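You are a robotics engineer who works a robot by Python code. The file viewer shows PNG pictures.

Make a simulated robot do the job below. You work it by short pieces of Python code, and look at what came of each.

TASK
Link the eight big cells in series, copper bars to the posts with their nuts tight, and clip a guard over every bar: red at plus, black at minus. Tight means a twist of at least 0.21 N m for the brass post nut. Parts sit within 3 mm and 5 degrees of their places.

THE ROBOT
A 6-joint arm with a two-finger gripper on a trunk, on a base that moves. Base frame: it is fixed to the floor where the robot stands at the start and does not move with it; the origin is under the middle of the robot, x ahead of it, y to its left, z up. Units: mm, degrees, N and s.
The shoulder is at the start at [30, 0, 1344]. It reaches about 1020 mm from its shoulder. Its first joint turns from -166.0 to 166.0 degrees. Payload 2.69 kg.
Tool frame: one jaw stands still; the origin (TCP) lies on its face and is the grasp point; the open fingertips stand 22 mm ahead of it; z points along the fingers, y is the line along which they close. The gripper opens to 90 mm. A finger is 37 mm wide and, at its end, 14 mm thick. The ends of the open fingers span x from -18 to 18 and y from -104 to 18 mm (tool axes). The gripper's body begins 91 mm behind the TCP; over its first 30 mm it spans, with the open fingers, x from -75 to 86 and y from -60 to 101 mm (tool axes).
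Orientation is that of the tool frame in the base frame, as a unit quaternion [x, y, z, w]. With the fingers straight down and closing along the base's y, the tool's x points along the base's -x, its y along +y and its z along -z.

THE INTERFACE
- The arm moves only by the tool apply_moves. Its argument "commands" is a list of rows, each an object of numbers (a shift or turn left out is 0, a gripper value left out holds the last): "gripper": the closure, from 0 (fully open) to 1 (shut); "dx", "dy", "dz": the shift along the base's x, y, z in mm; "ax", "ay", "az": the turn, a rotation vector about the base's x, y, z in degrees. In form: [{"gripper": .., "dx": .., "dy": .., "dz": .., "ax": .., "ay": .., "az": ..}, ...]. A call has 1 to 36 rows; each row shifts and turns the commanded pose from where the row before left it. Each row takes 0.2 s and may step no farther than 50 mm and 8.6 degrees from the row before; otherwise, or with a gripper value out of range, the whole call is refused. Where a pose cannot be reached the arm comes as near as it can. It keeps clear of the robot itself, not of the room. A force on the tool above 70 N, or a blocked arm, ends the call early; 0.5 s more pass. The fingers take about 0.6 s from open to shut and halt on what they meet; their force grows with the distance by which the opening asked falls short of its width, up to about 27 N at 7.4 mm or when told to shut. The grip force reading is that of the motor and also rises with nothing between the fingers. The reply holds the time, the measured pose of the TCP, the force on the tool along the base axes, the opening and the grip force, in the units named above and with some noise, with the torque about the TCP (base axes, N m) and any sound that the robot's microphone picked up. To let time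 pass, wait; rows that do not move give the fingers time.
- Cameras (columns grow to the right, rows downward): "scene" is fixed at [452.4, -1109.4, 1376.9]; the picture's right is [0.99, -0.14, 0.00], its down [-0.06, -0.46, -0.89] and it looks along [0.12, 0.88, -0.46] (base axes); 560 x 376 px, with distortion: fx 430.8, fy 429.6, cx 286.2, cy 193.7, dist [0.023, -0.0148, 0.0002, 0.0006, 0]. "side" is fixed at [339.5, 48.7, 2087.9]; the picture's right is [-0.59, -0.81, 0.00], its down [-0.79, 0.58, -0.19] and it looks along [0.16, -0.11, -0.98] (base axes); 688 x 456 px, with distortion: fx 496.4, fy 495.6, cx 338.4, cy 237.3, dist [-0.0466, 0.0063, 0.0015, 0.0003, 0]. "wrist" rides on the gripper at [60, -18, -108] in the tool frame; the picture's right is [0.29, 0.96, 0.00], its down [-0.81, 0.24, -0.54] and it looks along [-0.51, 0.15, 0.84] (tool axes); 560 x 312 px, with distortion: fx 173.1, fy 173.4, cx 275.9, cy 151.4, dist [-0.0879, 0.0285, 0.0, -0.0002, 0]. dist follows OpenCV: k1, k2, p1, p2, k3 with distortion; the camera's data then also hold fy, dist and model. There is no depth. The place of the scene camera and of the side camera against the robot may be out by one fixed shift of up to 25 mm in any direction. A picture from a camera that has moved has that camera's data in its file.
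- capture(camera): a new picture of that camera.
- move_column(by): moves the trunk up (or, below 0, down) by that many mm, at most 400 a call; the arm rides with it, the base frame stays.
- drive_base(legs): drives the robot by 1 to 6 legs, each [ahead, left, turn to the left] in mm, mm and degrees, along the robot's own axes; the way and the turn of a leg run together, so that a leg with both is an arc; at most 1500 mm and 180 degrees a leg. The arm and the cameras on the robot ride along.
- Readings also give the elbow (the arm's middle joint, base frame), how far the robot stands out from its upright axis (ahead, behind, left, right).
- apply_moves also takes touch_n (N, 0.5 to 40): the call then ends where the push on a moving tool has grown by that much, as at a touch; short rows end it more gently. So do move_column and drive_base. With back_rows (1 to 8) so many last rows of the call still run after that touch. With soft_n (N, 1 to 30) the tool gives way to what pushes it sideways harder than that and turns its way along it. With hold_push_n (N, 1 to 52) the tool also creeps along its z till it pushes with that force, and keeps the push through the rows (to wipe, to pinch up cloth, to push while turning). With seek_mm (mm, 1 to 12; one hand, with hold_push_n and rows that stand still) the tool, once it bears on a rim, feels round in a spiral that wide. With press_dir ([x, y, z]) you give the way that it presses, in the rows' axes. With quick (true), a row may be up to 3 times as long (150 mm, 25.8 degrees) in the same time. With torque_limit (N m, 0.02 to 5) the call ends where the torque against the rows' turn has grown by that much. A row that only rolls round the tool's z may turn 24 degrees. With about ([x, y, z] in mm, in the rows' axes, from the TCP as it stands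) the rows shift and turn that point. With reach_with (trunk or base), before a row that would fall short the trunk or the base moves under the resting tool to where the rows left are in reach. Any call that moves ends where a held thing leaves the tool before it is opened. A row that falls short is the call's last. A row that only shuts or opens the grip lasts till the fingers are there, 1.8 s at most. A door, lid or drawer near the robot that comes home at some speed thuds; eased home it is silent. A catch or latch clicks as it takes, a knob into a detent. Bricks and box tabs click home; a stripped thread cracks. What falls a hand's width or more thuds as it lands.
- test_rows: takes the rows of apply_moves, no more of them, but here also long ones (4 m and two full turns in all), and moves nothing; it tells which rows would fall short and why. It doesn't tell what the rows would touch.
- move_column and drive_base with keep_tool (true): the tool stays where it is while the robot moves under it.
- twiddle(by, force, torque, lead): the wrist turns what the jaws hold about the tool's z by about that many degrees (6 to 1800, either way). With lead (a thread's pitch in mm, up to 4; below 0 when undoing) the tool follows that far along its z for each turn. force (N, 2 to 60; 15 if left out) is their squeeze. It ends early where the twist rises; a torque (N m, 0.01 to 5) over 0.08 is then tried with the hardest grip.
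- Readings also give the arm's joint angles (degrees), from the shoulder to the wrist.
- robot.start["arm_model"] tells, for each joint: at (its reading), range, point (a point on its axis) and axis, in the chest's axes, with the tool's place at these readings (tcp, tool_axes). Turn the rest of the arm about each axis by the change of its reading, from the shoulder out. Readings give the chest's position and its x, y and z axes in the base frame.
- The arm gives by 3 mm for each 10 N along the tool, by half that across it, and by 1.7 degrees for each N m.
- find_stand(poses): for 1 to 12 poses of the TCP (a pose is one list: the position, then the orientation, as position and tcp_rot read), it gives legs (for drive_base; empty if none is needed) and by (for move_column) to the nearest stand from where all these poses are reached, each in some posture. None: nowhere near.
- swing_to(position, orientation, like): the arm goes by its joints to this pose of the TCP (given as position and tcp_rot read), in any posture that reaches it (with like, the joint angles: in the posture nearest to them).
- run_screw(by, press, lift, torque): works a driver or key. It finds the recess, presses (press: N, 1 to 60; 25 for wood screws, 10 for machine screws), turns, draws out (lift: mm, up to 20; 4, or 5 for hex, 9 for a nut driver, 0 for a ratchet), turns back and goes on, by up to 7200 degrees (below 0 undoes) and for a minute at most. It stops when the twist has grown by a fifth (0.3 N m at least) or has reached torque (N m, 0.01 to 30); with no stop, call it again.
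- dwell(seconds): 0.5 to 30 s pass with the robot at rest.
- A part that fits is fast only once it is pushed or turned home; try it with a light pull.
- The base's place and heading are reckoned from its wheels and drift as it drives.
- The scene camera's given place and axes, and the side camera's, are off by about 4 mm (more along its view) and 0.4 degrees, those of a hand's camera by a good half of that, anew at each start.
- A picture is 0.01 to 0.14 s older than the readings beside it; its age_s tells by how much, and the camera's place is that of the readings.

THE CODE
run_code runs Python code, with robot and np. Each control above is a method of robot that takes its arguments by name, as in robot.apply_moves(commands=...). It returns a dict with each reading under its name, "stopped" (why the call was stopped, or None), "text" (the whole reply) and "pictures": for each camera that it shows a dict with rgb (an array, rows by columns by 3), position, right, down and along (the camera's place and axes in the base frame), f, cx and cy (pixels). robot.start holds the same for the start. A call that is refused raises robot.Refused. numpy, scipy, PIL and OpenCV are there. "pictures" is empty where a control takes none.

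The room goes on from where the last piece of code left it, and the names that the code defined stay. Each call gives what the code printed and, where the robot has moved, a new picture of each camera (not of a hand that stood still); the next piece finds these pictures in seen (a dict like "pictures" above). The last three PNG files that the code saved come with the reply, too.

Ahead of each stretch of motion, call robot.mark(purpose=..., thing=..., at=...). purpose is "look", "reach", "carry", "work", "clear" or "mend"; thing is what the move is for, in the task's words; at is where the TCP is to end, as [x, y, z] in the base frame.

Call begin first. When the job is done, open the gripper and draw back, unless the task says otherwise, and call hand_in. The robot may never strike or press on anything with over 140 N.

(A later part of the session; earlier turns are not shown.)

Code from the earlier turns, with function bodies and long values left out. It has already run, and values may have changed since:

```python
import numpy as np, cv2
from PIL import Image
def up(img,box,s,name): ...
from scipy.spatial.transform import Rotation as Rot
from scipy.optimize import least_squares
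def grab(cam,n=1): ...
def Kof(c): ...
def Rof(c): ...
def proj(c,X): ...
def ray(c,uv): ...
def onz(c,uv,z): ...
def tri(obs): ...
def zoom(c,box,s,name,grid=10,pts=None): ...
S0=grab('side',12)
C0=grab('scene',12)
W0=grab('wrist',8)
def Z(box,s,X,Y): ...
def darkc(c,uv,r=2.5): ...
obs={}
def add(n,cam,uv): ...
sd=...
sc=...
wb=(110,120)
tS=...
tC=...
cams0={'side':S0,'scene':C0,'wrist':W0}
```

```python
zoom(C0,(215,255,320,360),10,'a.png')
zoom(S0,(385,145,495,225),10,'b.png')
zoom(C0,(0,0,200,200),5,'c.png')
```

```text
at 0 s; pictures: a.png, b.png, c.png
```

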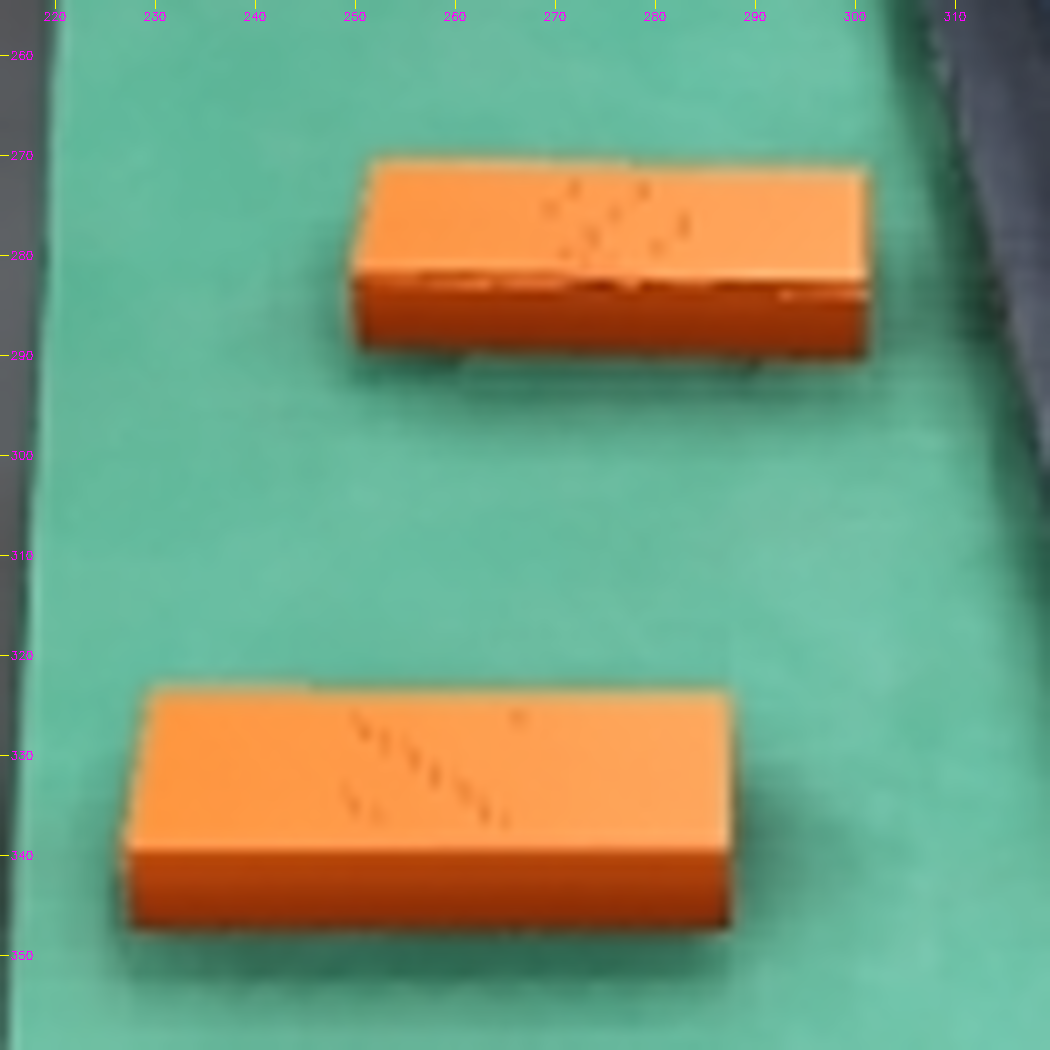

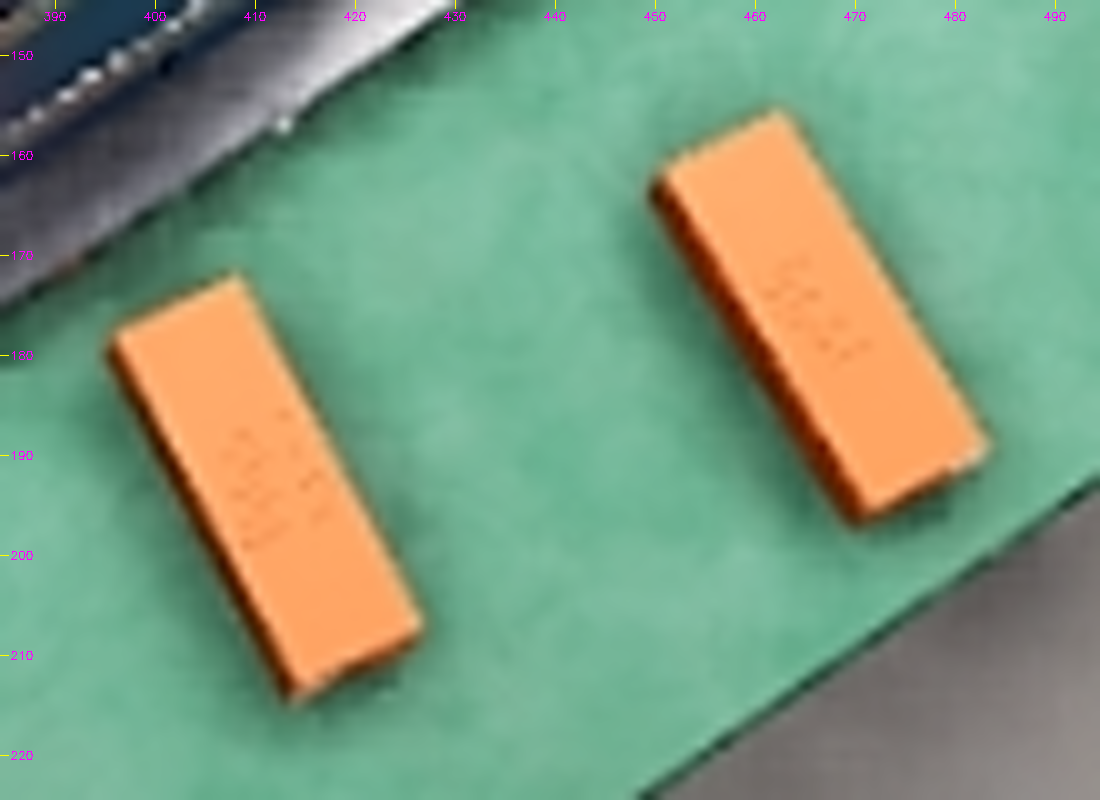

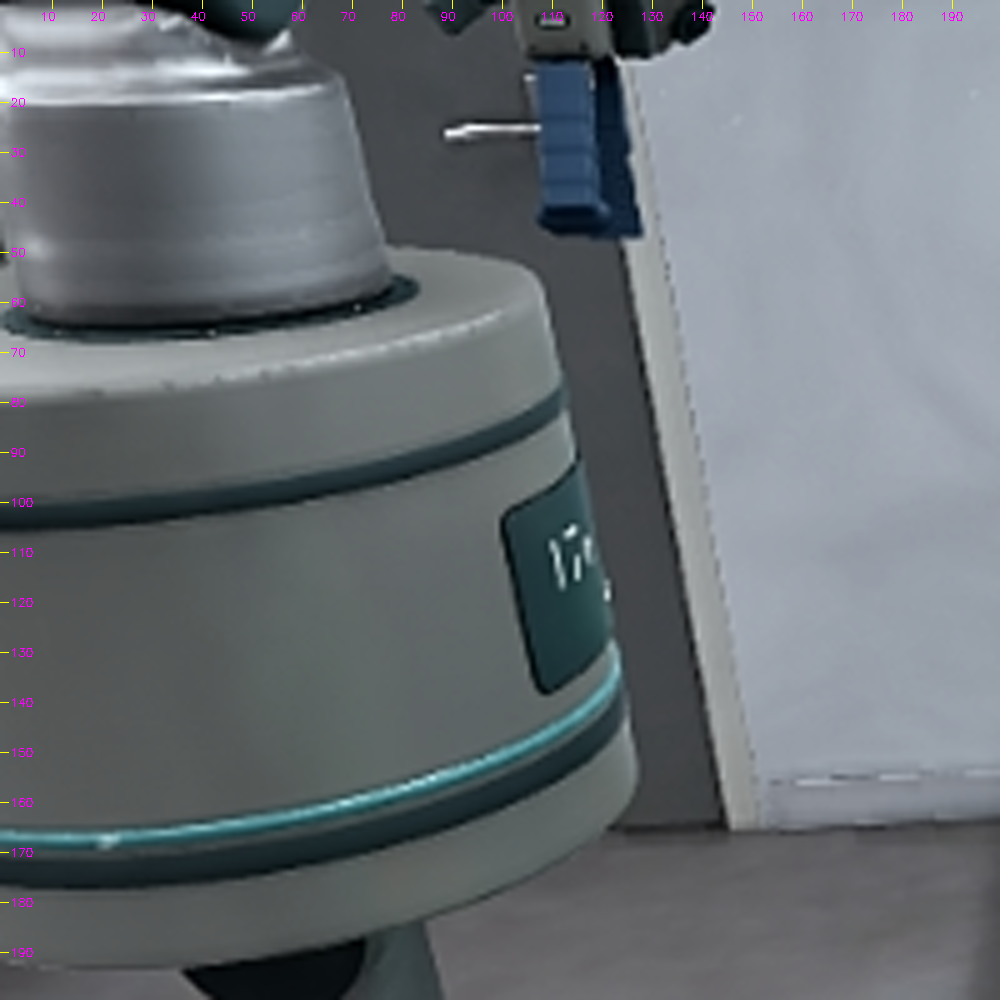

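```python
zoom(S0,(105,85,265,210),8,'a.png')
zoom(C0,(375,145,520,355),6,'b.png')
st=robot.start
R0=Rot.from_quat(st['tcp_rot']).as_matrix(); p0=np.array(st['position'])
pts=[[0,0,0],[0,0,22],[18,0,22],[-18,0,22],[18,18,22],[0,-90,22],[18,-90,22],[-18,-90,22],[0,-90,0],[18,0,-20],[18,-90,-20]]
uv=proj(W0,p0+np.array(pts)@R0.T); print(uv.round(1))
zoom(W0,(0,40,400,312),3.5,'c.png',grid=20,pts=uv)
```

```text
[[273.5 144.4]
 [273.8 131. ]
 [280.3 111. ]
 [268.1 148.8]
 [301.9 117.3]
 [163.  101.6]
 [162.2  78.1]
 [163.8 122.3]
 [145.1 111.3]
 [282.  135.8]
 [117.4  92.4]]
at 0 s; pictures: a.png, b.png, c.png
```

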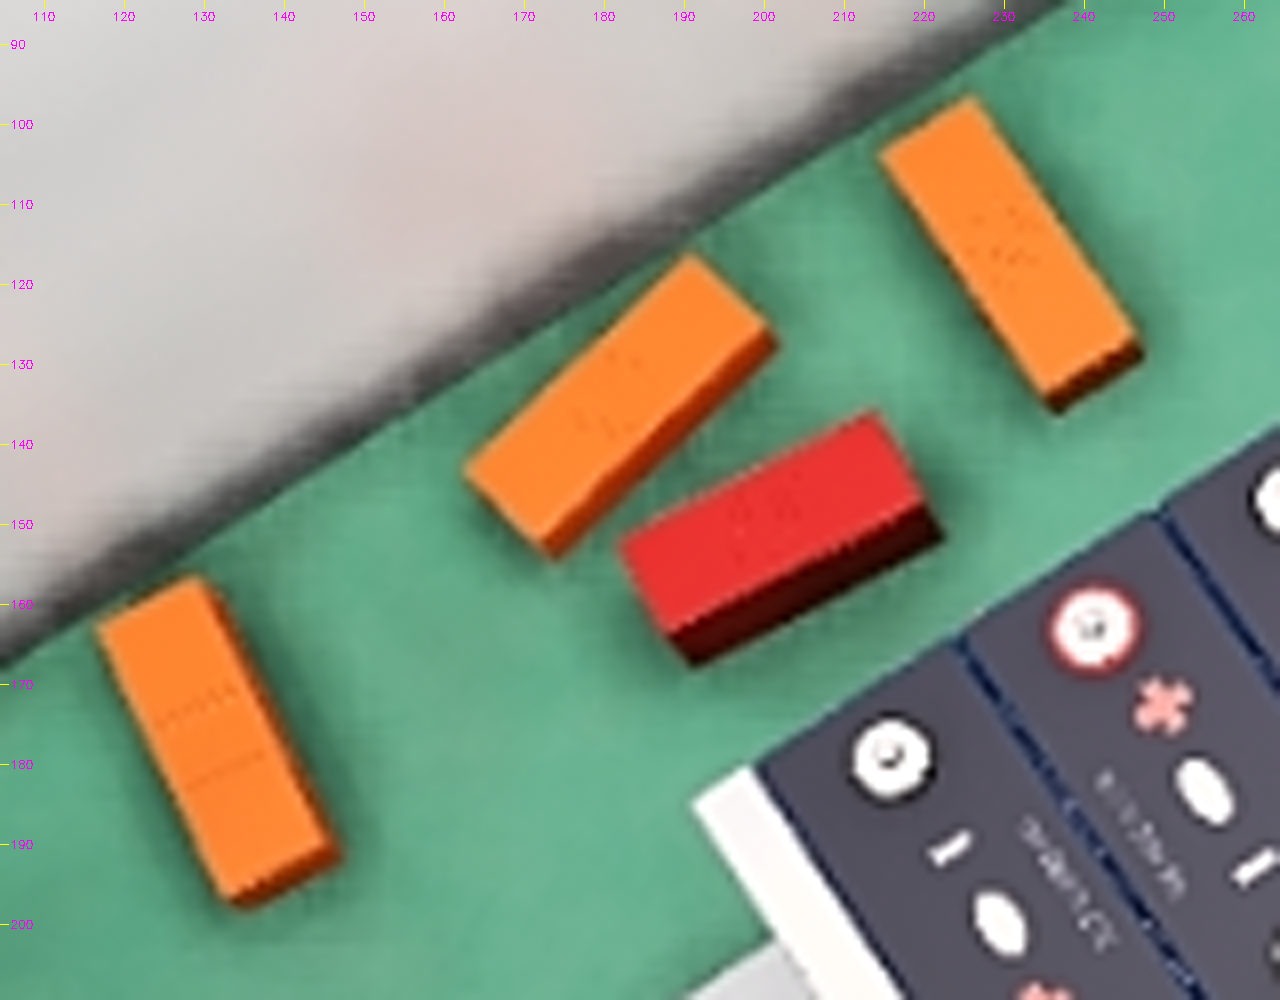

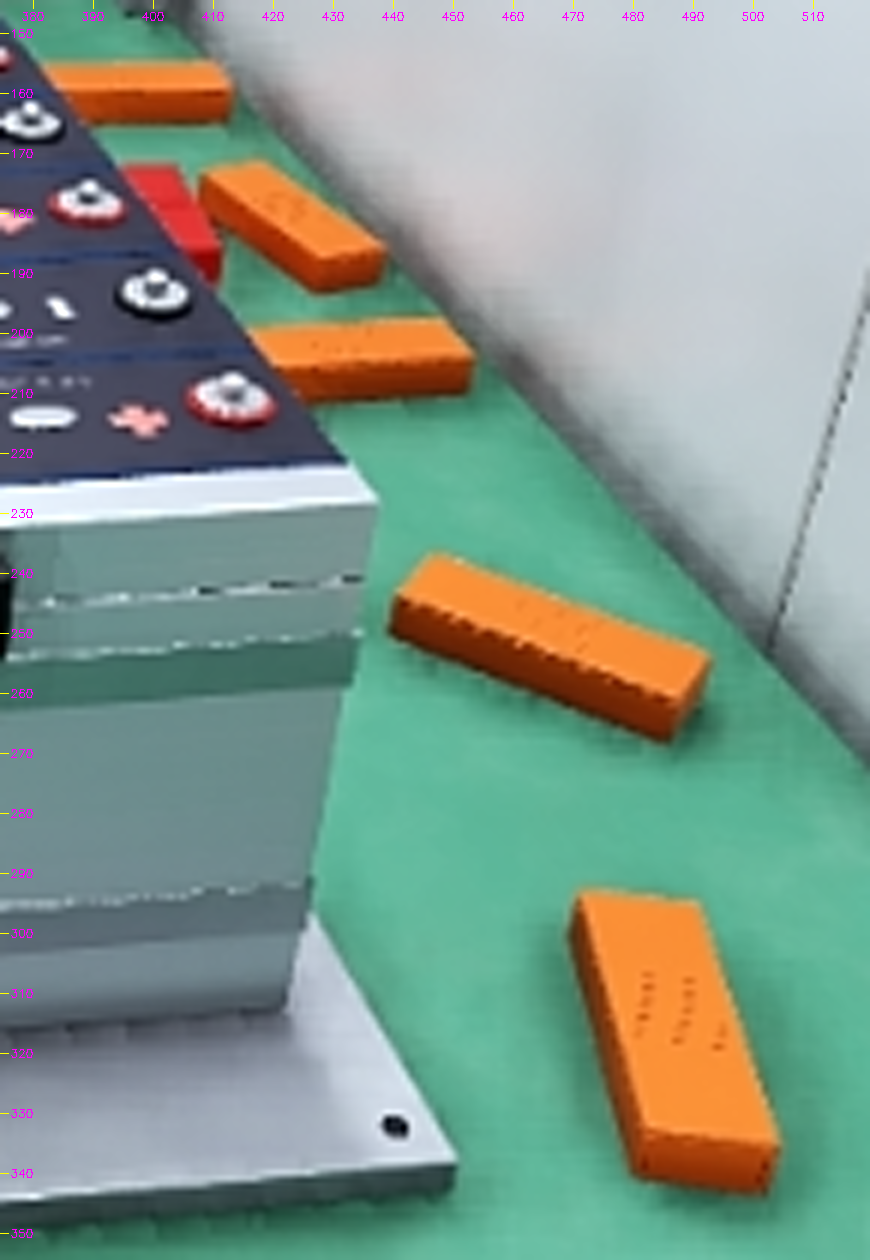

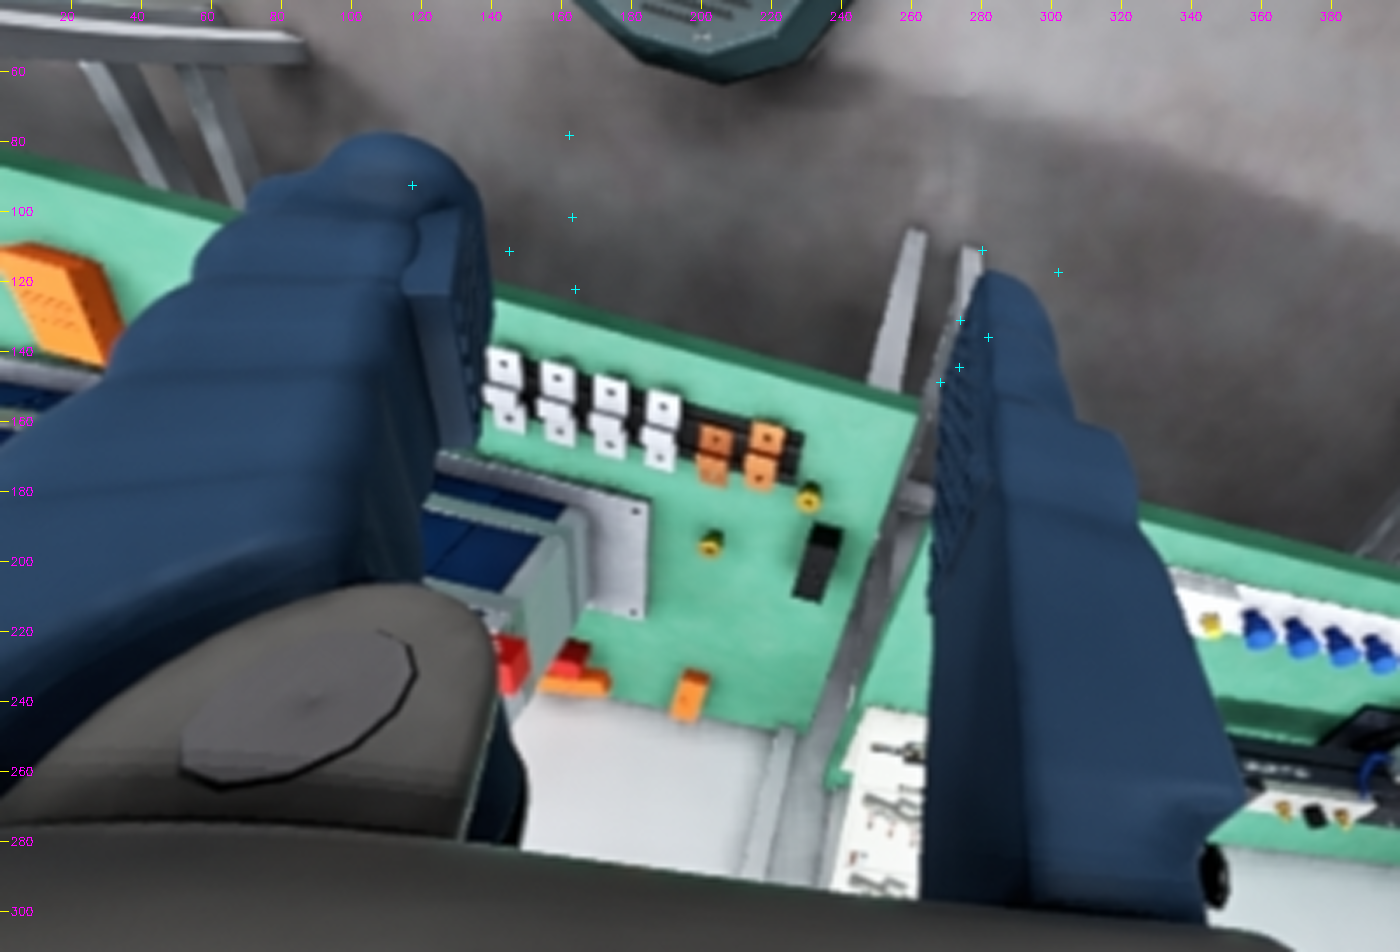

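```python
np.set_printoptions(suppress=True,linewidth=160)
def T2(s,c): return tri([(S0,s),(C0,c)])
bs=(385,145);bc=(215,255)
print('Ga')
for s,c in [((110,338),(867,170)),((240,272),(868,280)),((425,627),(352,270)),((298,695),(373,158))]:
    print(T2(Z(bs,10,*s),Z(bc,10,*c)))
print('Gb')
for s,c in [((657,173),(731,692)),((782,108),(732,851)),((992,448),(124,851)),((868,516),(150,686))]:
    print(T2(Z(bs,10,*s),Z(bc,10,*c)))
bs=(105,85);bc=(375,145)
print('G angled')
for s,c in [((463,470),(262,160)),((691,253),(386,250)),((770,324),(314,258)),((543,543),(200,172))]:
    print(T2(Z(bs,8,*s),Z(bc,6,*c)))
print('G 8')
for s,c in [((504,156),(698,901)),((795,72),(781,1145)),((830,162),(643,1128)),((535,250),(578,890))]:
    print(T2(Z((290,35),8,*s),Z(bc,6,*c)))
print('red')
for s,c in [((615,545),(178,165)),((876,410),(220,238))]:
    print(T2(Z(bs,8,*s),Z(bc,6,*c)))
print('black')
for s,c in [((248,648),(548,133)),((170,693),(541,97))]:
    print(T2(Z((130,220),6,*s),Z((225,135),11,*c)))
print('bottoms')
print(T2(Z((130,220),6,276,652),Z((225,135),11,551,239)))
print(T2(Z(bs,8,779,343),Z(bc,6,313,293)))
# hinge in tool frame
Wt=dict(W0); Wt['position']=R0.T@(W0['position']-p0)
for k in ('right','down','along'): Wt[k]=R0.T@W0[k]
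print(Wt['position'],Wt['right'],Wt['down'],Wt['along'])
def onx(c,uv,x):
    d=ray(c,uv); t=(x-c['position'][0])/d[:,0]
    return c['position']+d*t[:,None]
for uv in [(88,240),(130,100),(128,122),(134,166),(115,78),(283,117),(278,135),(276,190)]:
    print(uv,[onx(Wt,uv,x)[0].round(1) for x in (0,12,18,25)])
```

```text
Ga
(array([ 593.96802003, -333.68070436,  763.00644171]), [array([-0.38, -0.57]), array([-0.81,  0.19])])
(array([ 587.32683276, -374.28963718,  764.97952577]), [array([-0.35, -0.51]), array([-0.77,  0.18])])
(array([ 475.94137255, -352.90542442,  763.27297777]), [array([-0.31, -0.39]), array([-0.62,  0.12])])
(array([ 482.38358795, -312.87224714,  762.46817589]), [array([-0.52, -0.65]), array([-0.99,  0.18])])
Gb
(array([ 541.20751777, -488.63407709,  761.49304619]), [array([-0.23, -0.31]), array([-0.55,  0.12])])
(array([ 535.46974228, -529.33402267,  762.13437188]), [array([-0.25, -0.33]), array([-0.62,  0.14])])
(array([ 423.17198824, -513.46252212,  762.09680837]), [array([-0.33, -0.35]), array([-0.72,  0.13])])
(array([ 428.63809049, -472.53519948,  762.74190021]), [array([-0.4 , -0.44]), array([-0.85,  0.15])])
G angled
(array([1070.09867151,  136.35054607,  769.1544042 ]), [array([-0.78, -1.68]), array([-1.47,  0.58])])
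(array([1092.15858241,   26.01817306,  766.28585365]), [array([-0.58, -1.38]), array([-1.3 ,  0.51])])
(array([1049.61131439,   18.1843388 ,  768.88187231]), [array([-0.48, -1.1 ]), array([-1.05,  0.4 ])])
(array([1030.42367924,  127.98689431,  768.1215214 ]), [array([-0.83, -1.76]), array([-1.56,  0.59])])
G 8
(array([ 975.02242729, -466.91675238,  764.08636507]), [array([-0.26, -0.83]), array([-1.2 ,  0.36])])
(array([ 938.94147928, -575.27321726,  763.39761596]), [array([-0.17, -0.58]), array([-0.95,  0.26])])
(array([ 901.04055343, -562.71095706,  763.27973266]), [array([-0.12, -0.38]), array([-0.61,  0.17])])
(array([ 938.11594239, -453.78064217,  762.13111356]), [array([-0.27, -0.81]), array([-1.16,  0.35])])
red
(array([1007.04355577,  106.97724827,  783.40727004]), [array([-0.89, -1.88]), array([-1.68,  0.63])])
(array([989.76093609,   6.04614685, 790.23886917]), [array([-0.65, -1.44]), array([-1.37,  0.51])])
black
(array([614.42860686, 389.35511776, 785.91240804]), [array([-0.79, -1.16]), array([-0.95,  0.22])])
(array([617.44960372, 427.76118829, 784.45687215]), [array([-0.56, -0.82]), array([-0.66,  0.15])])
bottoms
(array([614.44085443, 390.44591176, 746.38164926]), [array([-0.91, -1.33]), array([-1.11,  0.25])])
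(array([1052.80888659,   19.08083422,  747.64643827]), [array([-0.48, -1.09]), array([-1.05,  0.39])])
[  60.5         -16.41616738 -108.06738383] [ 0.2879      0.95760148 -0.0002152 ] [-0.8084      0.24302791 -0.53628713] [-0.5135      0.15448829  0.84399271]
(88, 240) [array([  0. , -55.1, -82.3]), array([ 12. , -47.5, -87.4]), array([ 18. , -43.6, -89.9]), array([ 25. , -39.1, -92.9])]
(130, 100) [array([   0. , -107.3,   10.5]), array([ 12. , -89.3, -13. ]), array([ 18. , -80.3, -24.8]), array([ 25. , -69.7, -38.5])]
(128, 122) [array([  0. , -88.9, -17.6]), array([ 12. , -74.5, -35.5]), array([ 18. , -67.4, -44.5]), array([ 25., -59., -55.])]
(134, 166) [array([  0. , -63.6, -50.2]), array([ 12. , -54.2, -61.7]), array([ 18. , -49.6, -67.4]), array([ 25. , -44.1, -74.1])]
(115, 78) [array([   0. , -142.8,   43.5]), array([  12. , -117.7,   13.4]), array([  18. , -105.2,   -1.6]), array([ 25. , -90.5, -19.1])]
(283, 117) [array([ 0. ,  9.4, 60.8]), array([12. ,  4.3, 27.3]), array([18. ,  1.7, 10.5]), array([25. , -1.2, -9. ])]
(278, 135) [array([ 0. ,  3.6, 16.8]), array([12. , -0.4, -8. ]), array([ 18. ,  -2.4, -20.3]), array([ 25. ,  -4.7, -34.8])]
(276, 190) [array([  0. ,   1.8, -44.9]), array([ 12. ,  -1.8, -57.5]), array([ 18. ,  -3.6, -63.7]), array([ 25. ,  -5.7, -71. ])]
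at 0 s; pictures: none, as the robot has not moved
```

```python
print('bench',onz(S0,[(189,404),(567,141),(68,200),(105,168),(225,91),(290,51)],744).round(0))
bs=(105,85)
G0={}
def gtop(name,box,s,pts,z):
    P=onz(S0,[Z(box,s,*p) for p in pts],z); c=P.mean(0)
    u,sv,vt=np.linalg.svd((P-c)[:,:2]); a=np.degrees(np.arctan2(vt[0,1],vt[0,0])); a=(a+90)%180-90
    G0[name]=(c,a); print(name,c.round(1),round(a,1),sv.round(1))
gtop('o1',bs,8,[(93,625),(197,574),(329,838),(223,893)],766)
gtop('o2',bs,8,[(463,470),(691,253),(770,324),(543,543)],766)
gtop('red',bs,8,[(615,545),(876,410),(924,498),(663,635)],785)
gtop('o3',bs,8,[(878,154),(972,95),(1137,335),(1043,397)],766)
gtop('o4',(290,35),8,[(72,183),(183,203),(112,478),(5,460)],765)
gtop('o5',(290,35),8,[(504,156),(795,72),(830,162),(535,250)],764)
gtop('o6',(385,145),10,[(110,338),(240,272),(425,627),(298,695)],763.5)
gtop('o7',(385,145),10,[(657,173),(782,108),(992,448),(868,516)],762.5)
gtop('black',(130,220),6,[(61,503),(140,455),(248,648),(170,693)],785)
# drum
for uv in [(127,155),(108,58),(117,281),(108,245)]:
    d=ray(C0,uv)[0]; t=-(C0['position'][:2]@d[:2])/(d[:2]@d[:2]); X=C0['position']+t*d; print('silh',uv,X.round(0),np.hypot(*X[:2]).round(0))
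def quat(yaw,tilt=None):
    R=Rot.from_euler('z',yaw,degrees=True)*Rot.from_quat([0,1,0,0])
    if tilt is not None: R=Rot.from_rotvec(tilt,degrees=True)*R
    return R.as_quat()
def pose(p,yaw,tilt=None): return [float(v) for v in p]+[float(v) for v in quat(yaw,tilt)]
ps=[pose((511,-120,780),0),pose((523,320,780),0),pose((562,380,780),0),pose((792,-416,1040),90),pose((805,13,1040),90),pose((668,-508,1040),90),pose((482,-500,770),0),pose((665,405,790),0)]
print(robot.find_stand(poses=ps)['text'])
for k,(c,a) in G0.items():
    print(k,robot.find_stand(poses=[pose(c,a),pose(c+[0,0,260],a)])['text'])
```

```text
bench [[ 426.  469.  744.]
 [ 393. -813.  744.]
 [1095.  448.  744.]
 [1114.  313.  744.]
 [1108.  -98.  744.]
 [1102. -328.  744.]]
o1 [1036.7  261.5  766. ] -6.6 [112.8  40.7]
o2 [1056.7   78.1  766. ] -79.0 [112.4  41.2]
red [975.   59.5 785. ] 83.1 [101.7  38. ]
o3 [1022.5  -66.6  766. ] -2.1 [113.8  40.2]
o4 [1003.7 -302.3  765. ] -48.1 [113.7  40.8]
o5 [ 935.9 -513.6  764. ] 72.2 [114.6  39.7]
o6 [ 533.1 -343.4  763.5] -11.2 [113.7  41.1]
o7 [ 480.7 -500.8  762.5] -7.9 [113.8  41.2]
black [661.9 405.8 785. ] -2.9 [98.3 38.9]
silh (127, 155) [172.  42. 921.] 177.0
silh (108, 58) [ 170.   42. 1179.] 175.0
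silh (117, 281) [ 77.  25. 507.] 81.0
silh (108, 245) [ 75.  25. 643.] 79.0
legs: [[300.0, 0.0, 0.0]]
by: 0.0
o1 legs: None
by: None
o2 legs: None
by: None
red legs: [[300.0, 75.0, 0.0]]
by: -100.0
o3 legs: [[300.0, -75.0, 0.0]]
by: -100.0
o4 legs: [[300.0, -225.0, 0.0]]
by: -100.0
o5 legs: [[300.0, -450.0, 0.0]]
by: -100.0
o6 legs: []
by: -200.0
o7 legs: [[75.0, -75.0, 0.0]]
by: -100.0
black legs: [[150.0, 75.0, 0.0]]
by: -100.0
at 0 s; pictures: scene, wrist, side
```

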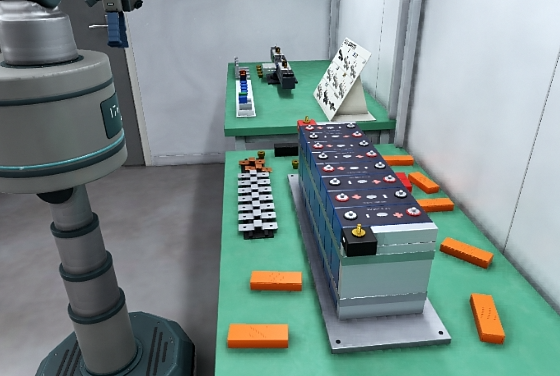

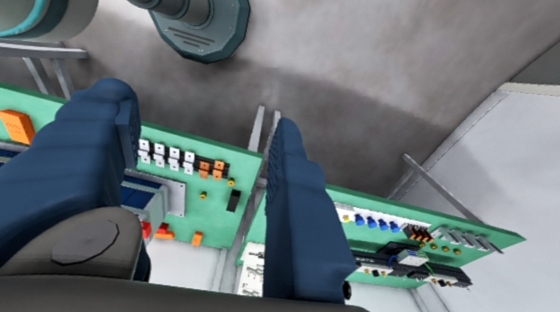

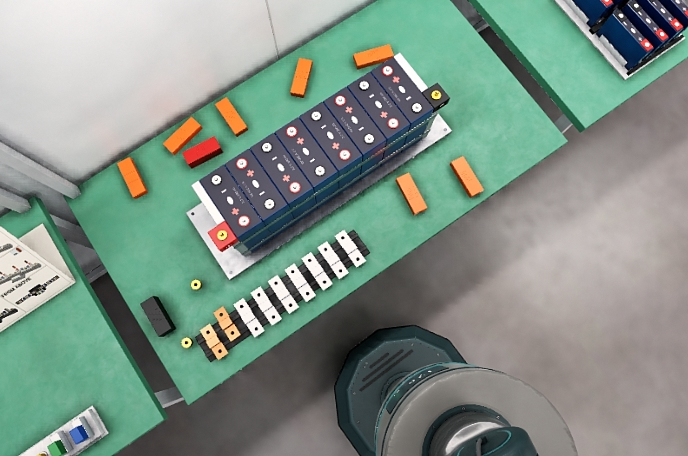

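```python
def adj(c,dp,dr):
    q=dict(c); R=Rot.from_rotvec(dr).as_matrix()
    q['position']=c['position']+dp
    for k in ('right','down','along'): q[k]=R@c[k]
    return q
names=[k for k,o in obs.items() if len(o)>=2]
X0={k:tri([(cams0[c],uv) for c,uv in obs[k].items() if c!='wrist' or 'scene' not in obs[k]])[0] for k in names}
def unpack(x):
    sh=x[:3]
    cs={'side':adj(S0,sh+x[3:6],x[6:9]),'scene':adj(C0,sh+x[9:12],x[12:15]),'wrist':adj(W0,x[15:18],x[18:21])}
    return cs,{k:x[21+3*i:24+3*i] for i,k in enumerate(names)}
def res(x):
    cs,X=unpack(x); r=[x[:3]/12,x[3:6]/3,x[6:9]/0.005,x[9:12]/3,x[12:15]/0.005,x[15:18]/1.7,x[18:21]/0.003]
    for c in cs:
        ks=[k for k in names if c in obs[k]]
        r.append(((proj(cs[c],[X[k] for k in ks])-[obs[k][c] for k in ks])/0.25).ravel())
    z=np.array([X[k][2] for k in names if k[0]=='t']); r.append((z-z.mean())/0.3)
    z=np.array([X[k][2] for k in names if k[0]=='b']); r.append((z-z.mean())/0.3)
    return np.concatenate(r)
x=np.r_[np.zeros(21),np.concatenate([X0[k] for k in names])]
s=least_squares(res,x,x_scale='jac'); print(s.cost,s.x[:21].round(4))
cs1,X1=unpack(s.x)
cov=np.linalg.inv(s.jac.T@s.jac); sg=np.sqrt(np.diag(cov))
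for i,k in enumerate(names): print(k,X1[k].round(1),sg[21+3*i:24+3*i].round(1))
```

```text
9.222516409375844 [-4.2054  8.1586 -9.3808 -1.4757  0.3023  0.6004  0.0022 -0.0001 -0.0033  1.2129  0.2077 -1.1867 -0.0046  0.0085  0.0013  0.0844 -0.1638  0.1883 -0.0002
 -0.0008 -0.0008]
b1f [550.2 225.2 738.9] [3.4 2.7 3.7]
b1n [478.5 227.2 738.9] [3.2 2.7 3.7]
b2f [548.4 169.9 738.9] [3.4 2.8 3.7]
b2n [476.8 172.3 738.9] [3.2 2.8 3.7]
b3f [547.  114.8 738.9] [3.4 2.9 3.6]
b3n [475.  117.1 738.9] [3.2 2.9 3.6]
b4f [545.3  60.  738.9] [3.3 3.1 3.6]
b4n [473.4  62.  738.9] [3.2 3.  3.6]
b5f [543.7   5.  739. ] [3.4 3.1 3.6]
b5n [471.5   7.  738.9] [3.2 3.1 3.6]
b6f [542.1 -47.8 739. ] [3.4 3.2 3.6]
b6n [470.6 -45.9 738.9] [3.2 3.2 3.6]
b7f [ 540.3 -105.2  738.9] [3.4 3.4 3.6]
b7n [ 468.2 -103.   738.9] [3.2 3.3 3.6]
c1f [546.7 336.2 739.2] [3.4 2.6 3.9]
c1n [487.1 338.3 738.7] [3.2 2.6 3.9]
c2f [566.1 283.2 731.3] [3.5 2.7 3.9]
c2n [507.2 284.8 737.9] [3.3 2.6 3.8]
n1 [556.6 395.6 749.2] [3.5 2.6 3.9]
n2 [670.6 291.1 749.6] [3.8 2.7 3.8]
p1n [643.8 197.  739.7] [3.7 2.8 3.8]
p1f [844.  190.9 740.2] [4.4 3.  4.4]
p8n [ 621.2 -532.9  739.9] [3.9 4.3 3.9]
t1f [801.3  79.  947.7] [4.  3.3 3.1]
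t1n [678.2  82.6 947.6] [3.6 3.3 3.1]
t2f [799.    7.1 947.6] [3.9 3.5 3.1]
t2n [676.3  11.1 947.7] [3.6 3.4 3.1]
t3f [797.  -64.7 947.7] [3.9 3.6 3.1]
t3n [673.9 -61.5 947.6] [3.6 3.6 3.1]
t4n [ 671.9 -133.2  947.7] [3.6 3.7 3.1]
t4f [ 795.1 -136.7  947.6] [3.9 3.8 3.1]
t5f [ 792.4 -208.6  947.7] [4.  3.9 3.1]
t5n [ 669.6 -205.   947.6] [3.6 3.9 3.1]
t6f [ 790.3 -280.6  947.7] [4.  4.1 3.1]
t6n [ 667.7 -277.3  947.7] [3.7 4.  3.1]
t7f [ 788.  -352.9  947.7] [4.  4.2 3.1]
t7n [ 665.1 -348.9  947.6] [3.7 4.1 3.1]
t8f [ 786.  -424.5  947.6] [4.1 4.4 3.1]
t8n [ 663.  -421.2  947.6] [3.8 4.3 3.1]
PR [680.5 142.9 946.1] [3.6 3.1 3.2]
PB [ 661.3 -480.8  948.5] [3.8 4.4 3.2]
at 0 s; pictures: none, as the robot has not moved
```

```python
from scipy.spatial.transform import Slerp
LOG=[]; ST={}
def upd(r,tag=''):
    ST['r']=r; ST['p']=np.array(r['position'],float); ST['R']=Rot.from_quat(r['tcp_rot'])
    LOG.append((tag,{k:v for k,v in r.items() if k!='pictures'}))
    return r
def yawof(R):
    M=R.as_matrix(); return np.degrees(np.arctan2(-M[1,0],-M[0,0]))
def show(r):
    R=Rot.from_quat(r['tcp_rot']); z=R.as_matrix()[:,2]
    extra=[l for l in r['text'].split('\n') if not l.split(':')[0] in ('t','position','tcp_rot','wrist_force','wrist_torque','grip_width','gripper_force','joint angles','elbow','trunk travel left (down, up)','robot x, y, heading','stands out','chest position','chest axes')]
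    print('t',r['t'],'p',r['position'],'yaw %.2f'%yawof(R),'zaxis',z[:2].round(4),'F',r['wrist_force'],'T',r['wrist_torque'],'w',r['grip_width'],r['gripper_force'],'stop',r['stopped'],extra)
def RY(yaw,tilt=None): return Rot.from_quat(quat(yaw,tilt))
def gof(w): return float(np.clip(1-w/90.,0,1))
def plan(wps,p0=None,R0=None,v=42.,w=7.8,blend=60.,acc=16.,vend=None):
    """wps: list of (pos, Rot or None, grip or None). Rounded corners, eased ends."""
    p0=ST['cp'] if p0 is None else p0; R0=ST['cR'] if R0 is None else R0
    P=[np.array(p0,float)];Rs=[R0];G=[ST['g']]
    for wp in wps:
        P.append(np.array(wp[0],float)); Rs.append(wp[1] if len(wp)>1 and wp[1] is not None else Rs[-1]); G.append(wp[2] if len(wp)>2 and wp[2] is not None else G[-1])
    n=len(P)-1; P=np.array(P); L=np.linalg.norm(np.diff(P,axis=0),axis=1)+1e-9
    bl=blend if hasattr(blend,'__len__') else [blend]*(n-1)
    pts=[P[0]];us=[0.]
    def lin(u): i=min(int(u),n-1); return P[i]+(P[i+1]-P[i])*(u-i)
    ua=0.
    for i in range(1,n+1):
        if i<n:
            f0=min(0.5 if i>1 else 0.8,bl[i-1]/L[i-1]); f1=min(0.5 if i<n-1 else 0.8,bl[i-1]/L[i])
        else: f0=0
        for u in np.linspace(ua,i-f0,40)[1:]: pts.append(lin(u));us.append(u)
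        if i<n:
            A,B,C=lin(i-f0),P[i],lin(i+f1)
            for t in np.linspace(0,1,40)[1:]:
                pts.append((1-t)**2*A+2*t*(1-t)*B+t*t*C); us.append((1-t)**2*(i-f0)+2*t*(1-t)*i+t*t*(i+f1))
            ua=i+f1
    pts=np.array(pts);us=np.clip(np.array(us),0,n)
    sl=Slerp(np.arange(n+1),Rot.concatenate(Rs)); RR=sl(us)
    dl=np.linalg.norm(np.diff(pts,axis=0),axis=1); da=np.degrees((RR[1:]*RR[:-1].inv()).magnitude())
    ds=np.maximum(dl,da*v/w)+1e-9; s=np.r_[0,np.cumsum(ds)]; Stot=s[-1]
    ss=np.linspace(0,Stot,600); sm=(ss[1:]+ss[:-1])/2
    vv=np.minimum(v,np.minimum(np.sqrt(2*acc*sm),np.sqrt(2*acc*(Stot-sm))))
    tt=np.r_[0,np.cumsum(np.diff(ss)/vv)]; N=max(1,int(np.ceil(tt[-1])))
    sk=np.interp(np.linspace(0,tt[-1],N+1),tt,ss)
    uk=np.interp(sk,s,us); pk=np.array([np.interp(sk,s,pts[:,j]) for j in range(3)]).T; Rk=sl(np.clip(uk,0,n)); gk=np.interp(uk,np.arange(n+1),G)
    rows=[]
    for k in range(N):
        d=pk[k+1]-pk[k]; a=(Rk[k+1]*Rk[k].inv()).as_rotvec(degrees=True)
        rows.append(dict(gripper=float(np.clip(gk[k+1],0,1)),dx=float(d[0]),dy=float(d[1]),dz=float(d[2]),ax=float(a[0]),ay=float(a[1]),az=float(a[2])))
    return rows,P[-1],Rs[-1],G[-1]
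def sync(): ST['cp']=ST['p'].copy(); ST['cR']=ST['R']
def go(wps,test=False,kw=None,hold=0,**k):
    rows,p,R,g=plan(wps,**k); rows=rows+[dict(gripper=float(g))]*hold
    if test:
        print(len(rows),robot.test_rows(commands=rows[:36])['text']); return
    for i in range(0,len(rows),36):
        r=upd(robot.apply_moves(commands=rows[i:i+36],**(kw or {})),'go')
        if r['stopped']: break
    ST['g']=g
    if r['stopped']: sync()
    else: ST['cp']=p; ST['cR']=R
    show(r); print('   rows',len(rows),'err',(ST['p']-p).round(1),(ST['R']*R.inv()).as_rotvec(degrees=True).round(2))
    return r
def mark(p,t,at): robot.mark(purpose=p,thing=t,at=[float(v) for v in at])
for i in range(3): print(robot.capture(camera='wrist')['pictures']['wrist']['position'])
ST['g']=0.
mark('reach','link bar',[300,390,1146])
r=upd(robot.drive_base(legs=[[185,-60,0]])); sync(); print(r['text'])
```

```text
[  54.8  434.2 1254.3]
[  54.8  434.2 1254.3]
[  54.8  434.2 1254.3]
t: 1.9
position: [305.9, 391.2, 1145.7]
tcp_rot: [0.001, 1.0, -0.001, -0.001]
wrist_force: [1.0, 0.6, -0.3]
wrist_torque: [0.01, -0.01, -0.01]
grip_width: 90.0
gripper_force: 0.0
joint angles: [-79.2, 28.1, 0.0, 120.1, 0.1, 31.8, 79.1]
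elbow: [260.4, 161.8, 1682.2]
trunk travel left (down, up): [-413.0, 127.0]
robot x, y, heading: [188.5, -57.8, -0.0]
stands out: [270.0, 270.0, 565.0, 270.0]
chest position: [189.9, -56.4, 1343.8]
chest axes: [[1.0, -0.0012, -0.0013], [0.0011, 1.0, -0.0022], [0.0013, 0.0022, 1.0]]
at 2 s; pictures: scene, wrist, side
```

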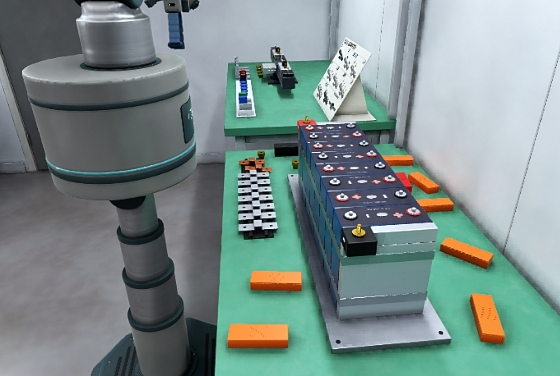

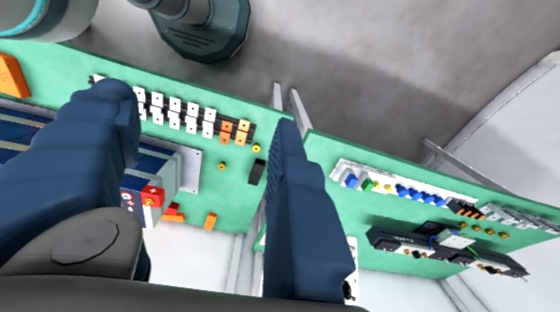

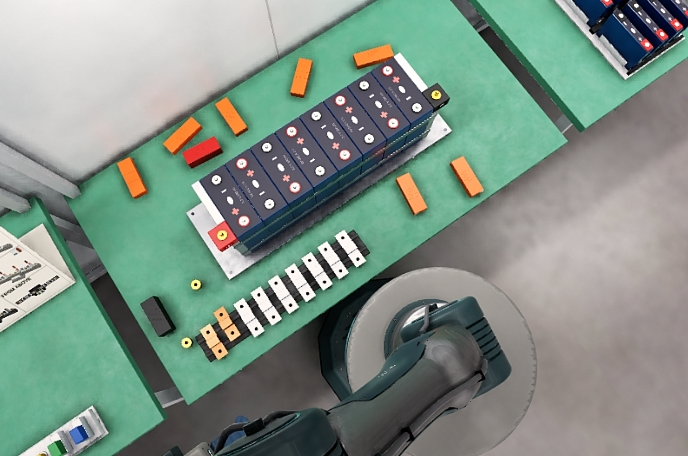

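```python
VIEWS=[]
def wview(tag,n=4):
    c=grab('wrist',n); c['tag']=tag; c['tcp']=ST['p'].copy(); c['R']=ST['R']; c['w']=ST['r']['grip_width']; VIEWS.append(c); return c
W1=wview('afterdrive')
wp=[((490,200,1040),RY(-1.7),gof(70)),((504,-40,900),RY(-1.7),gof(46))]
go(wp,test=True,blend=150)
mark('reach','link bar',wp[-1][0])
r=go(wp,blend=150)
print(r['text'])
W2=wview('over b7 high'); C2=grab('scene',6)
zoom(W2,(0,0,560,312),2.5,'a.png',grid=20,pts=proj(W2,[X1[k] for k in X1]))
zoom(C2,(190,60,330,250),6,'b.png')
```

```text
16 every row is in reach
t 6.2 p [502.6, -41.2, 902.5] yaw -1.49 zaxis [0.0001 0.004 ] F [0.5, 0.4, -0.4] T [-0.02, -0.04, 0.02] w 46.0 0.1 stop None ["joints allow a turn about the tool's z of: [160.0, -170.0]"]
   rows 16 err [-1.4 -1.2  2.5] [ 0.23 -0.    0.21]
t: 6.2
position: [502.6, -41.2, 902.5]
tcp_rot: [0.013, 1.0, 0.002, 0.0]
wrist_force: [0.5, 0.4, -0.4]
wrist_torque: [-0.02, -0.04, 0.02]
grip_width: 46.0
gripper_force: 0.1
joint angles: [-3.9, 60.9, 0.0, 139.3, -0.2, -20.4, 5.6]
elbow: [591.5, -34.4, 1503.5]
joints allow a turn about the tool's z of: [160.0, -170.0]
trunk travel left (down, up): [-413.0, 127.0]
robot x, y, heading: [188.3, -57.8, -0.0]
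stands out: [478.0, 270.0, 270.0, 270.0]
chest position: [191.7, -59.5, 1343.7]
chest axes: [[1.0, -0.0011, -0.0028], [0.0011, 1.0, -0.0001], [0.0028, 0.0001, 1.0]]
at 6 s; pictures: scene, wrist, side, a.png, b.png
```

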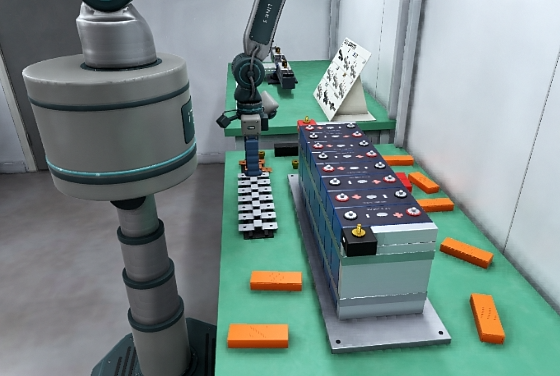

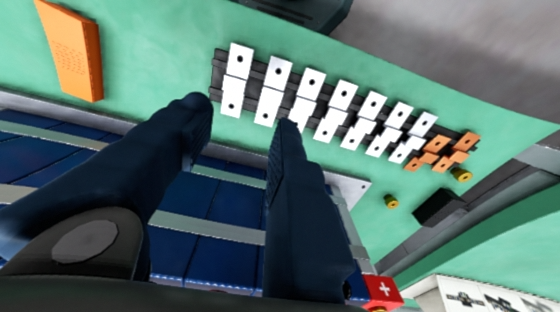

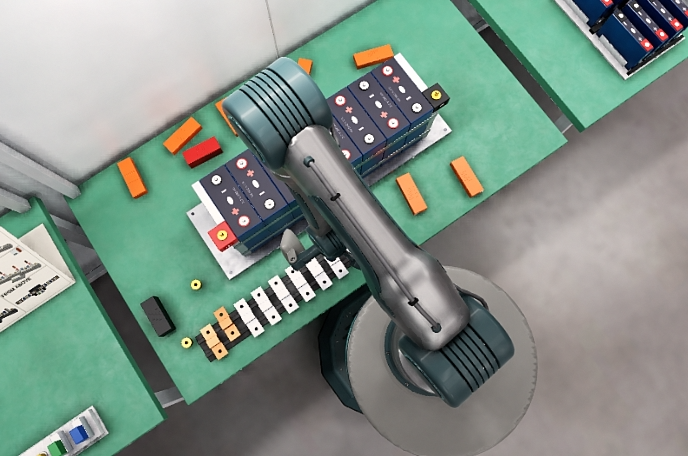

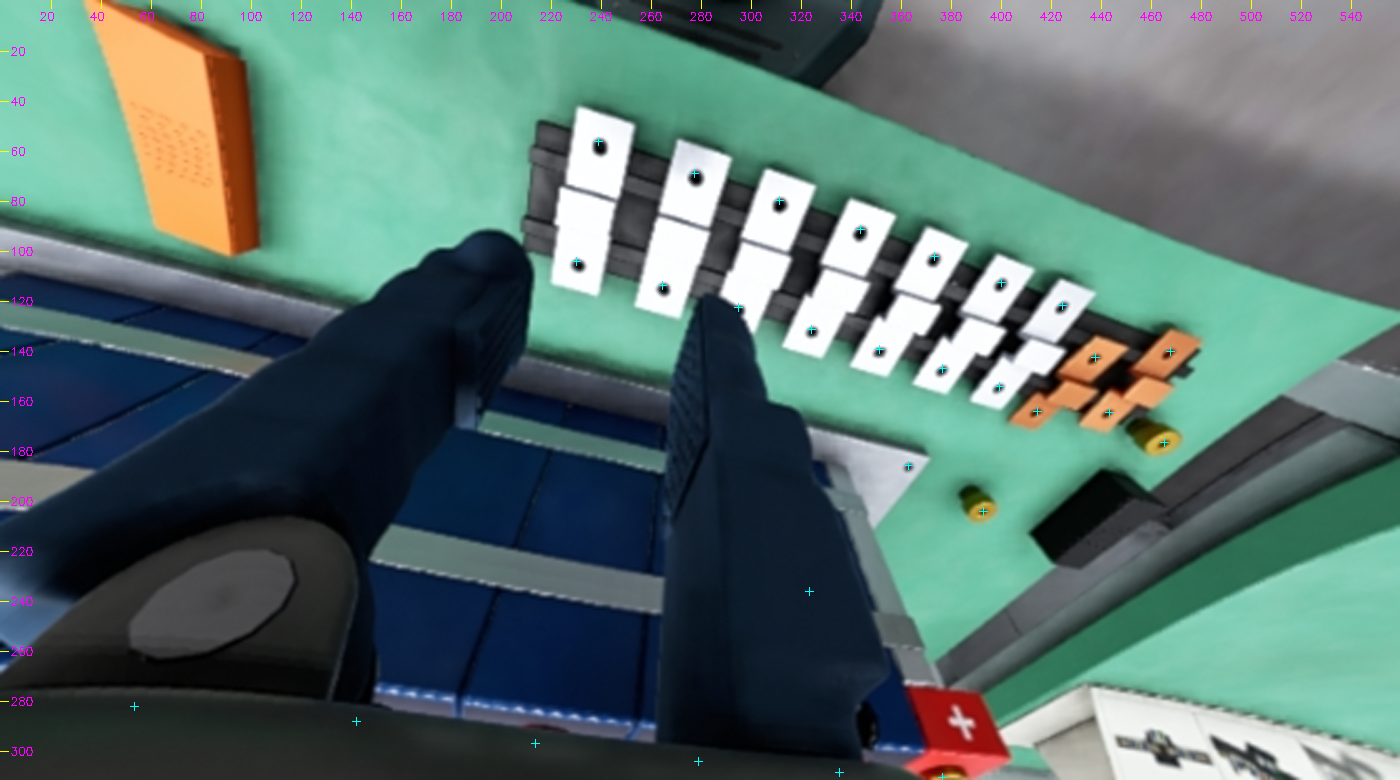

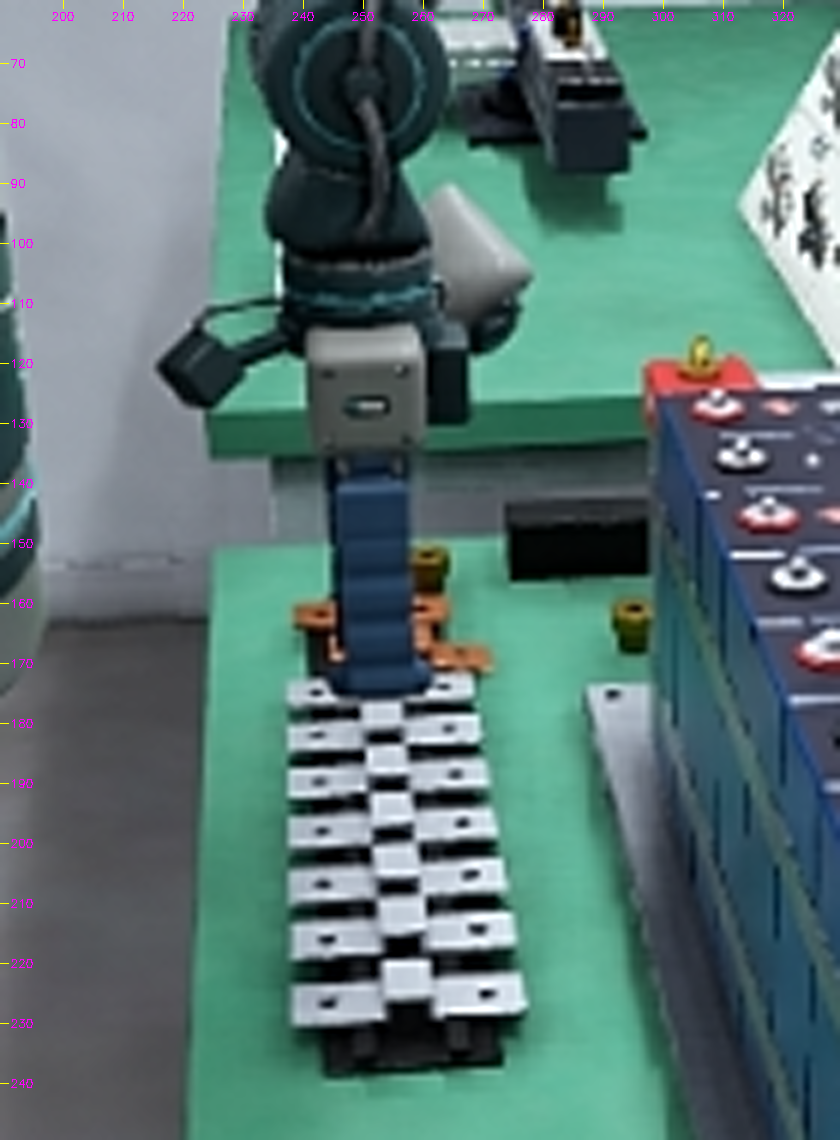

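```python
def gam(c,g=0.5): return (255*(c['rgbf']/255)**g).astype(np.uint8)
def toolcam(c):
    Rm=c['R'].as_matrix(); q=dict(c); q['position']=Rm.T@(c['position']-c['tcp'])
    for k in ('right','down','along'): q[k]=Rm.T@c[k]
    return q
for c in VIEWS:
    q=toolcam(c); print(q['position'].round(2),q['right'].round(4),q['along'].round(4))
a=zoom(gam(W2),(130,70,330,230),6,None); b=zoom(gam(W1),(50,60,250,220),6,None)
Image.fromarray(a).save('a.png');Image.fromarray(b).save('b.png')
zoom(gam(C2,0.7),(232,130,277,185),16,'c.png')
def ony(c,uv,y):
    d=ray(c,uv); t=(y-c['position'][1])/d[:,1]
    return c['position']+d*t[:,None]
sc=cs1['scene']
print(ony(sc,[(253,175.2),(244.5,173),(261.3,173),(246,165),(257.5,165)],-41.2-55)-W2['tcp'])
```

```text
[  61.88  -17.14 -108.74] [ 0.2884  0.9575 -0.0016] [-0.5138  0.1562  0.8437]
[  61.58  -16.67 -108.86] [0.2877 0.9576 0.0024] [-0.5141  0.1523  0.8441]
[[ -3.58911615 -55.         -13.55173218]
 [-25.0140059  -55.          -5.72943438]
 [ 18.00382154 -55.          -8.84556908]
 [-20.03916127 -55.          16.38193352]
 [  9.10931775 -55.          14.36221802]]
at 6 s; pictures: a.png, b.png, c.png
```

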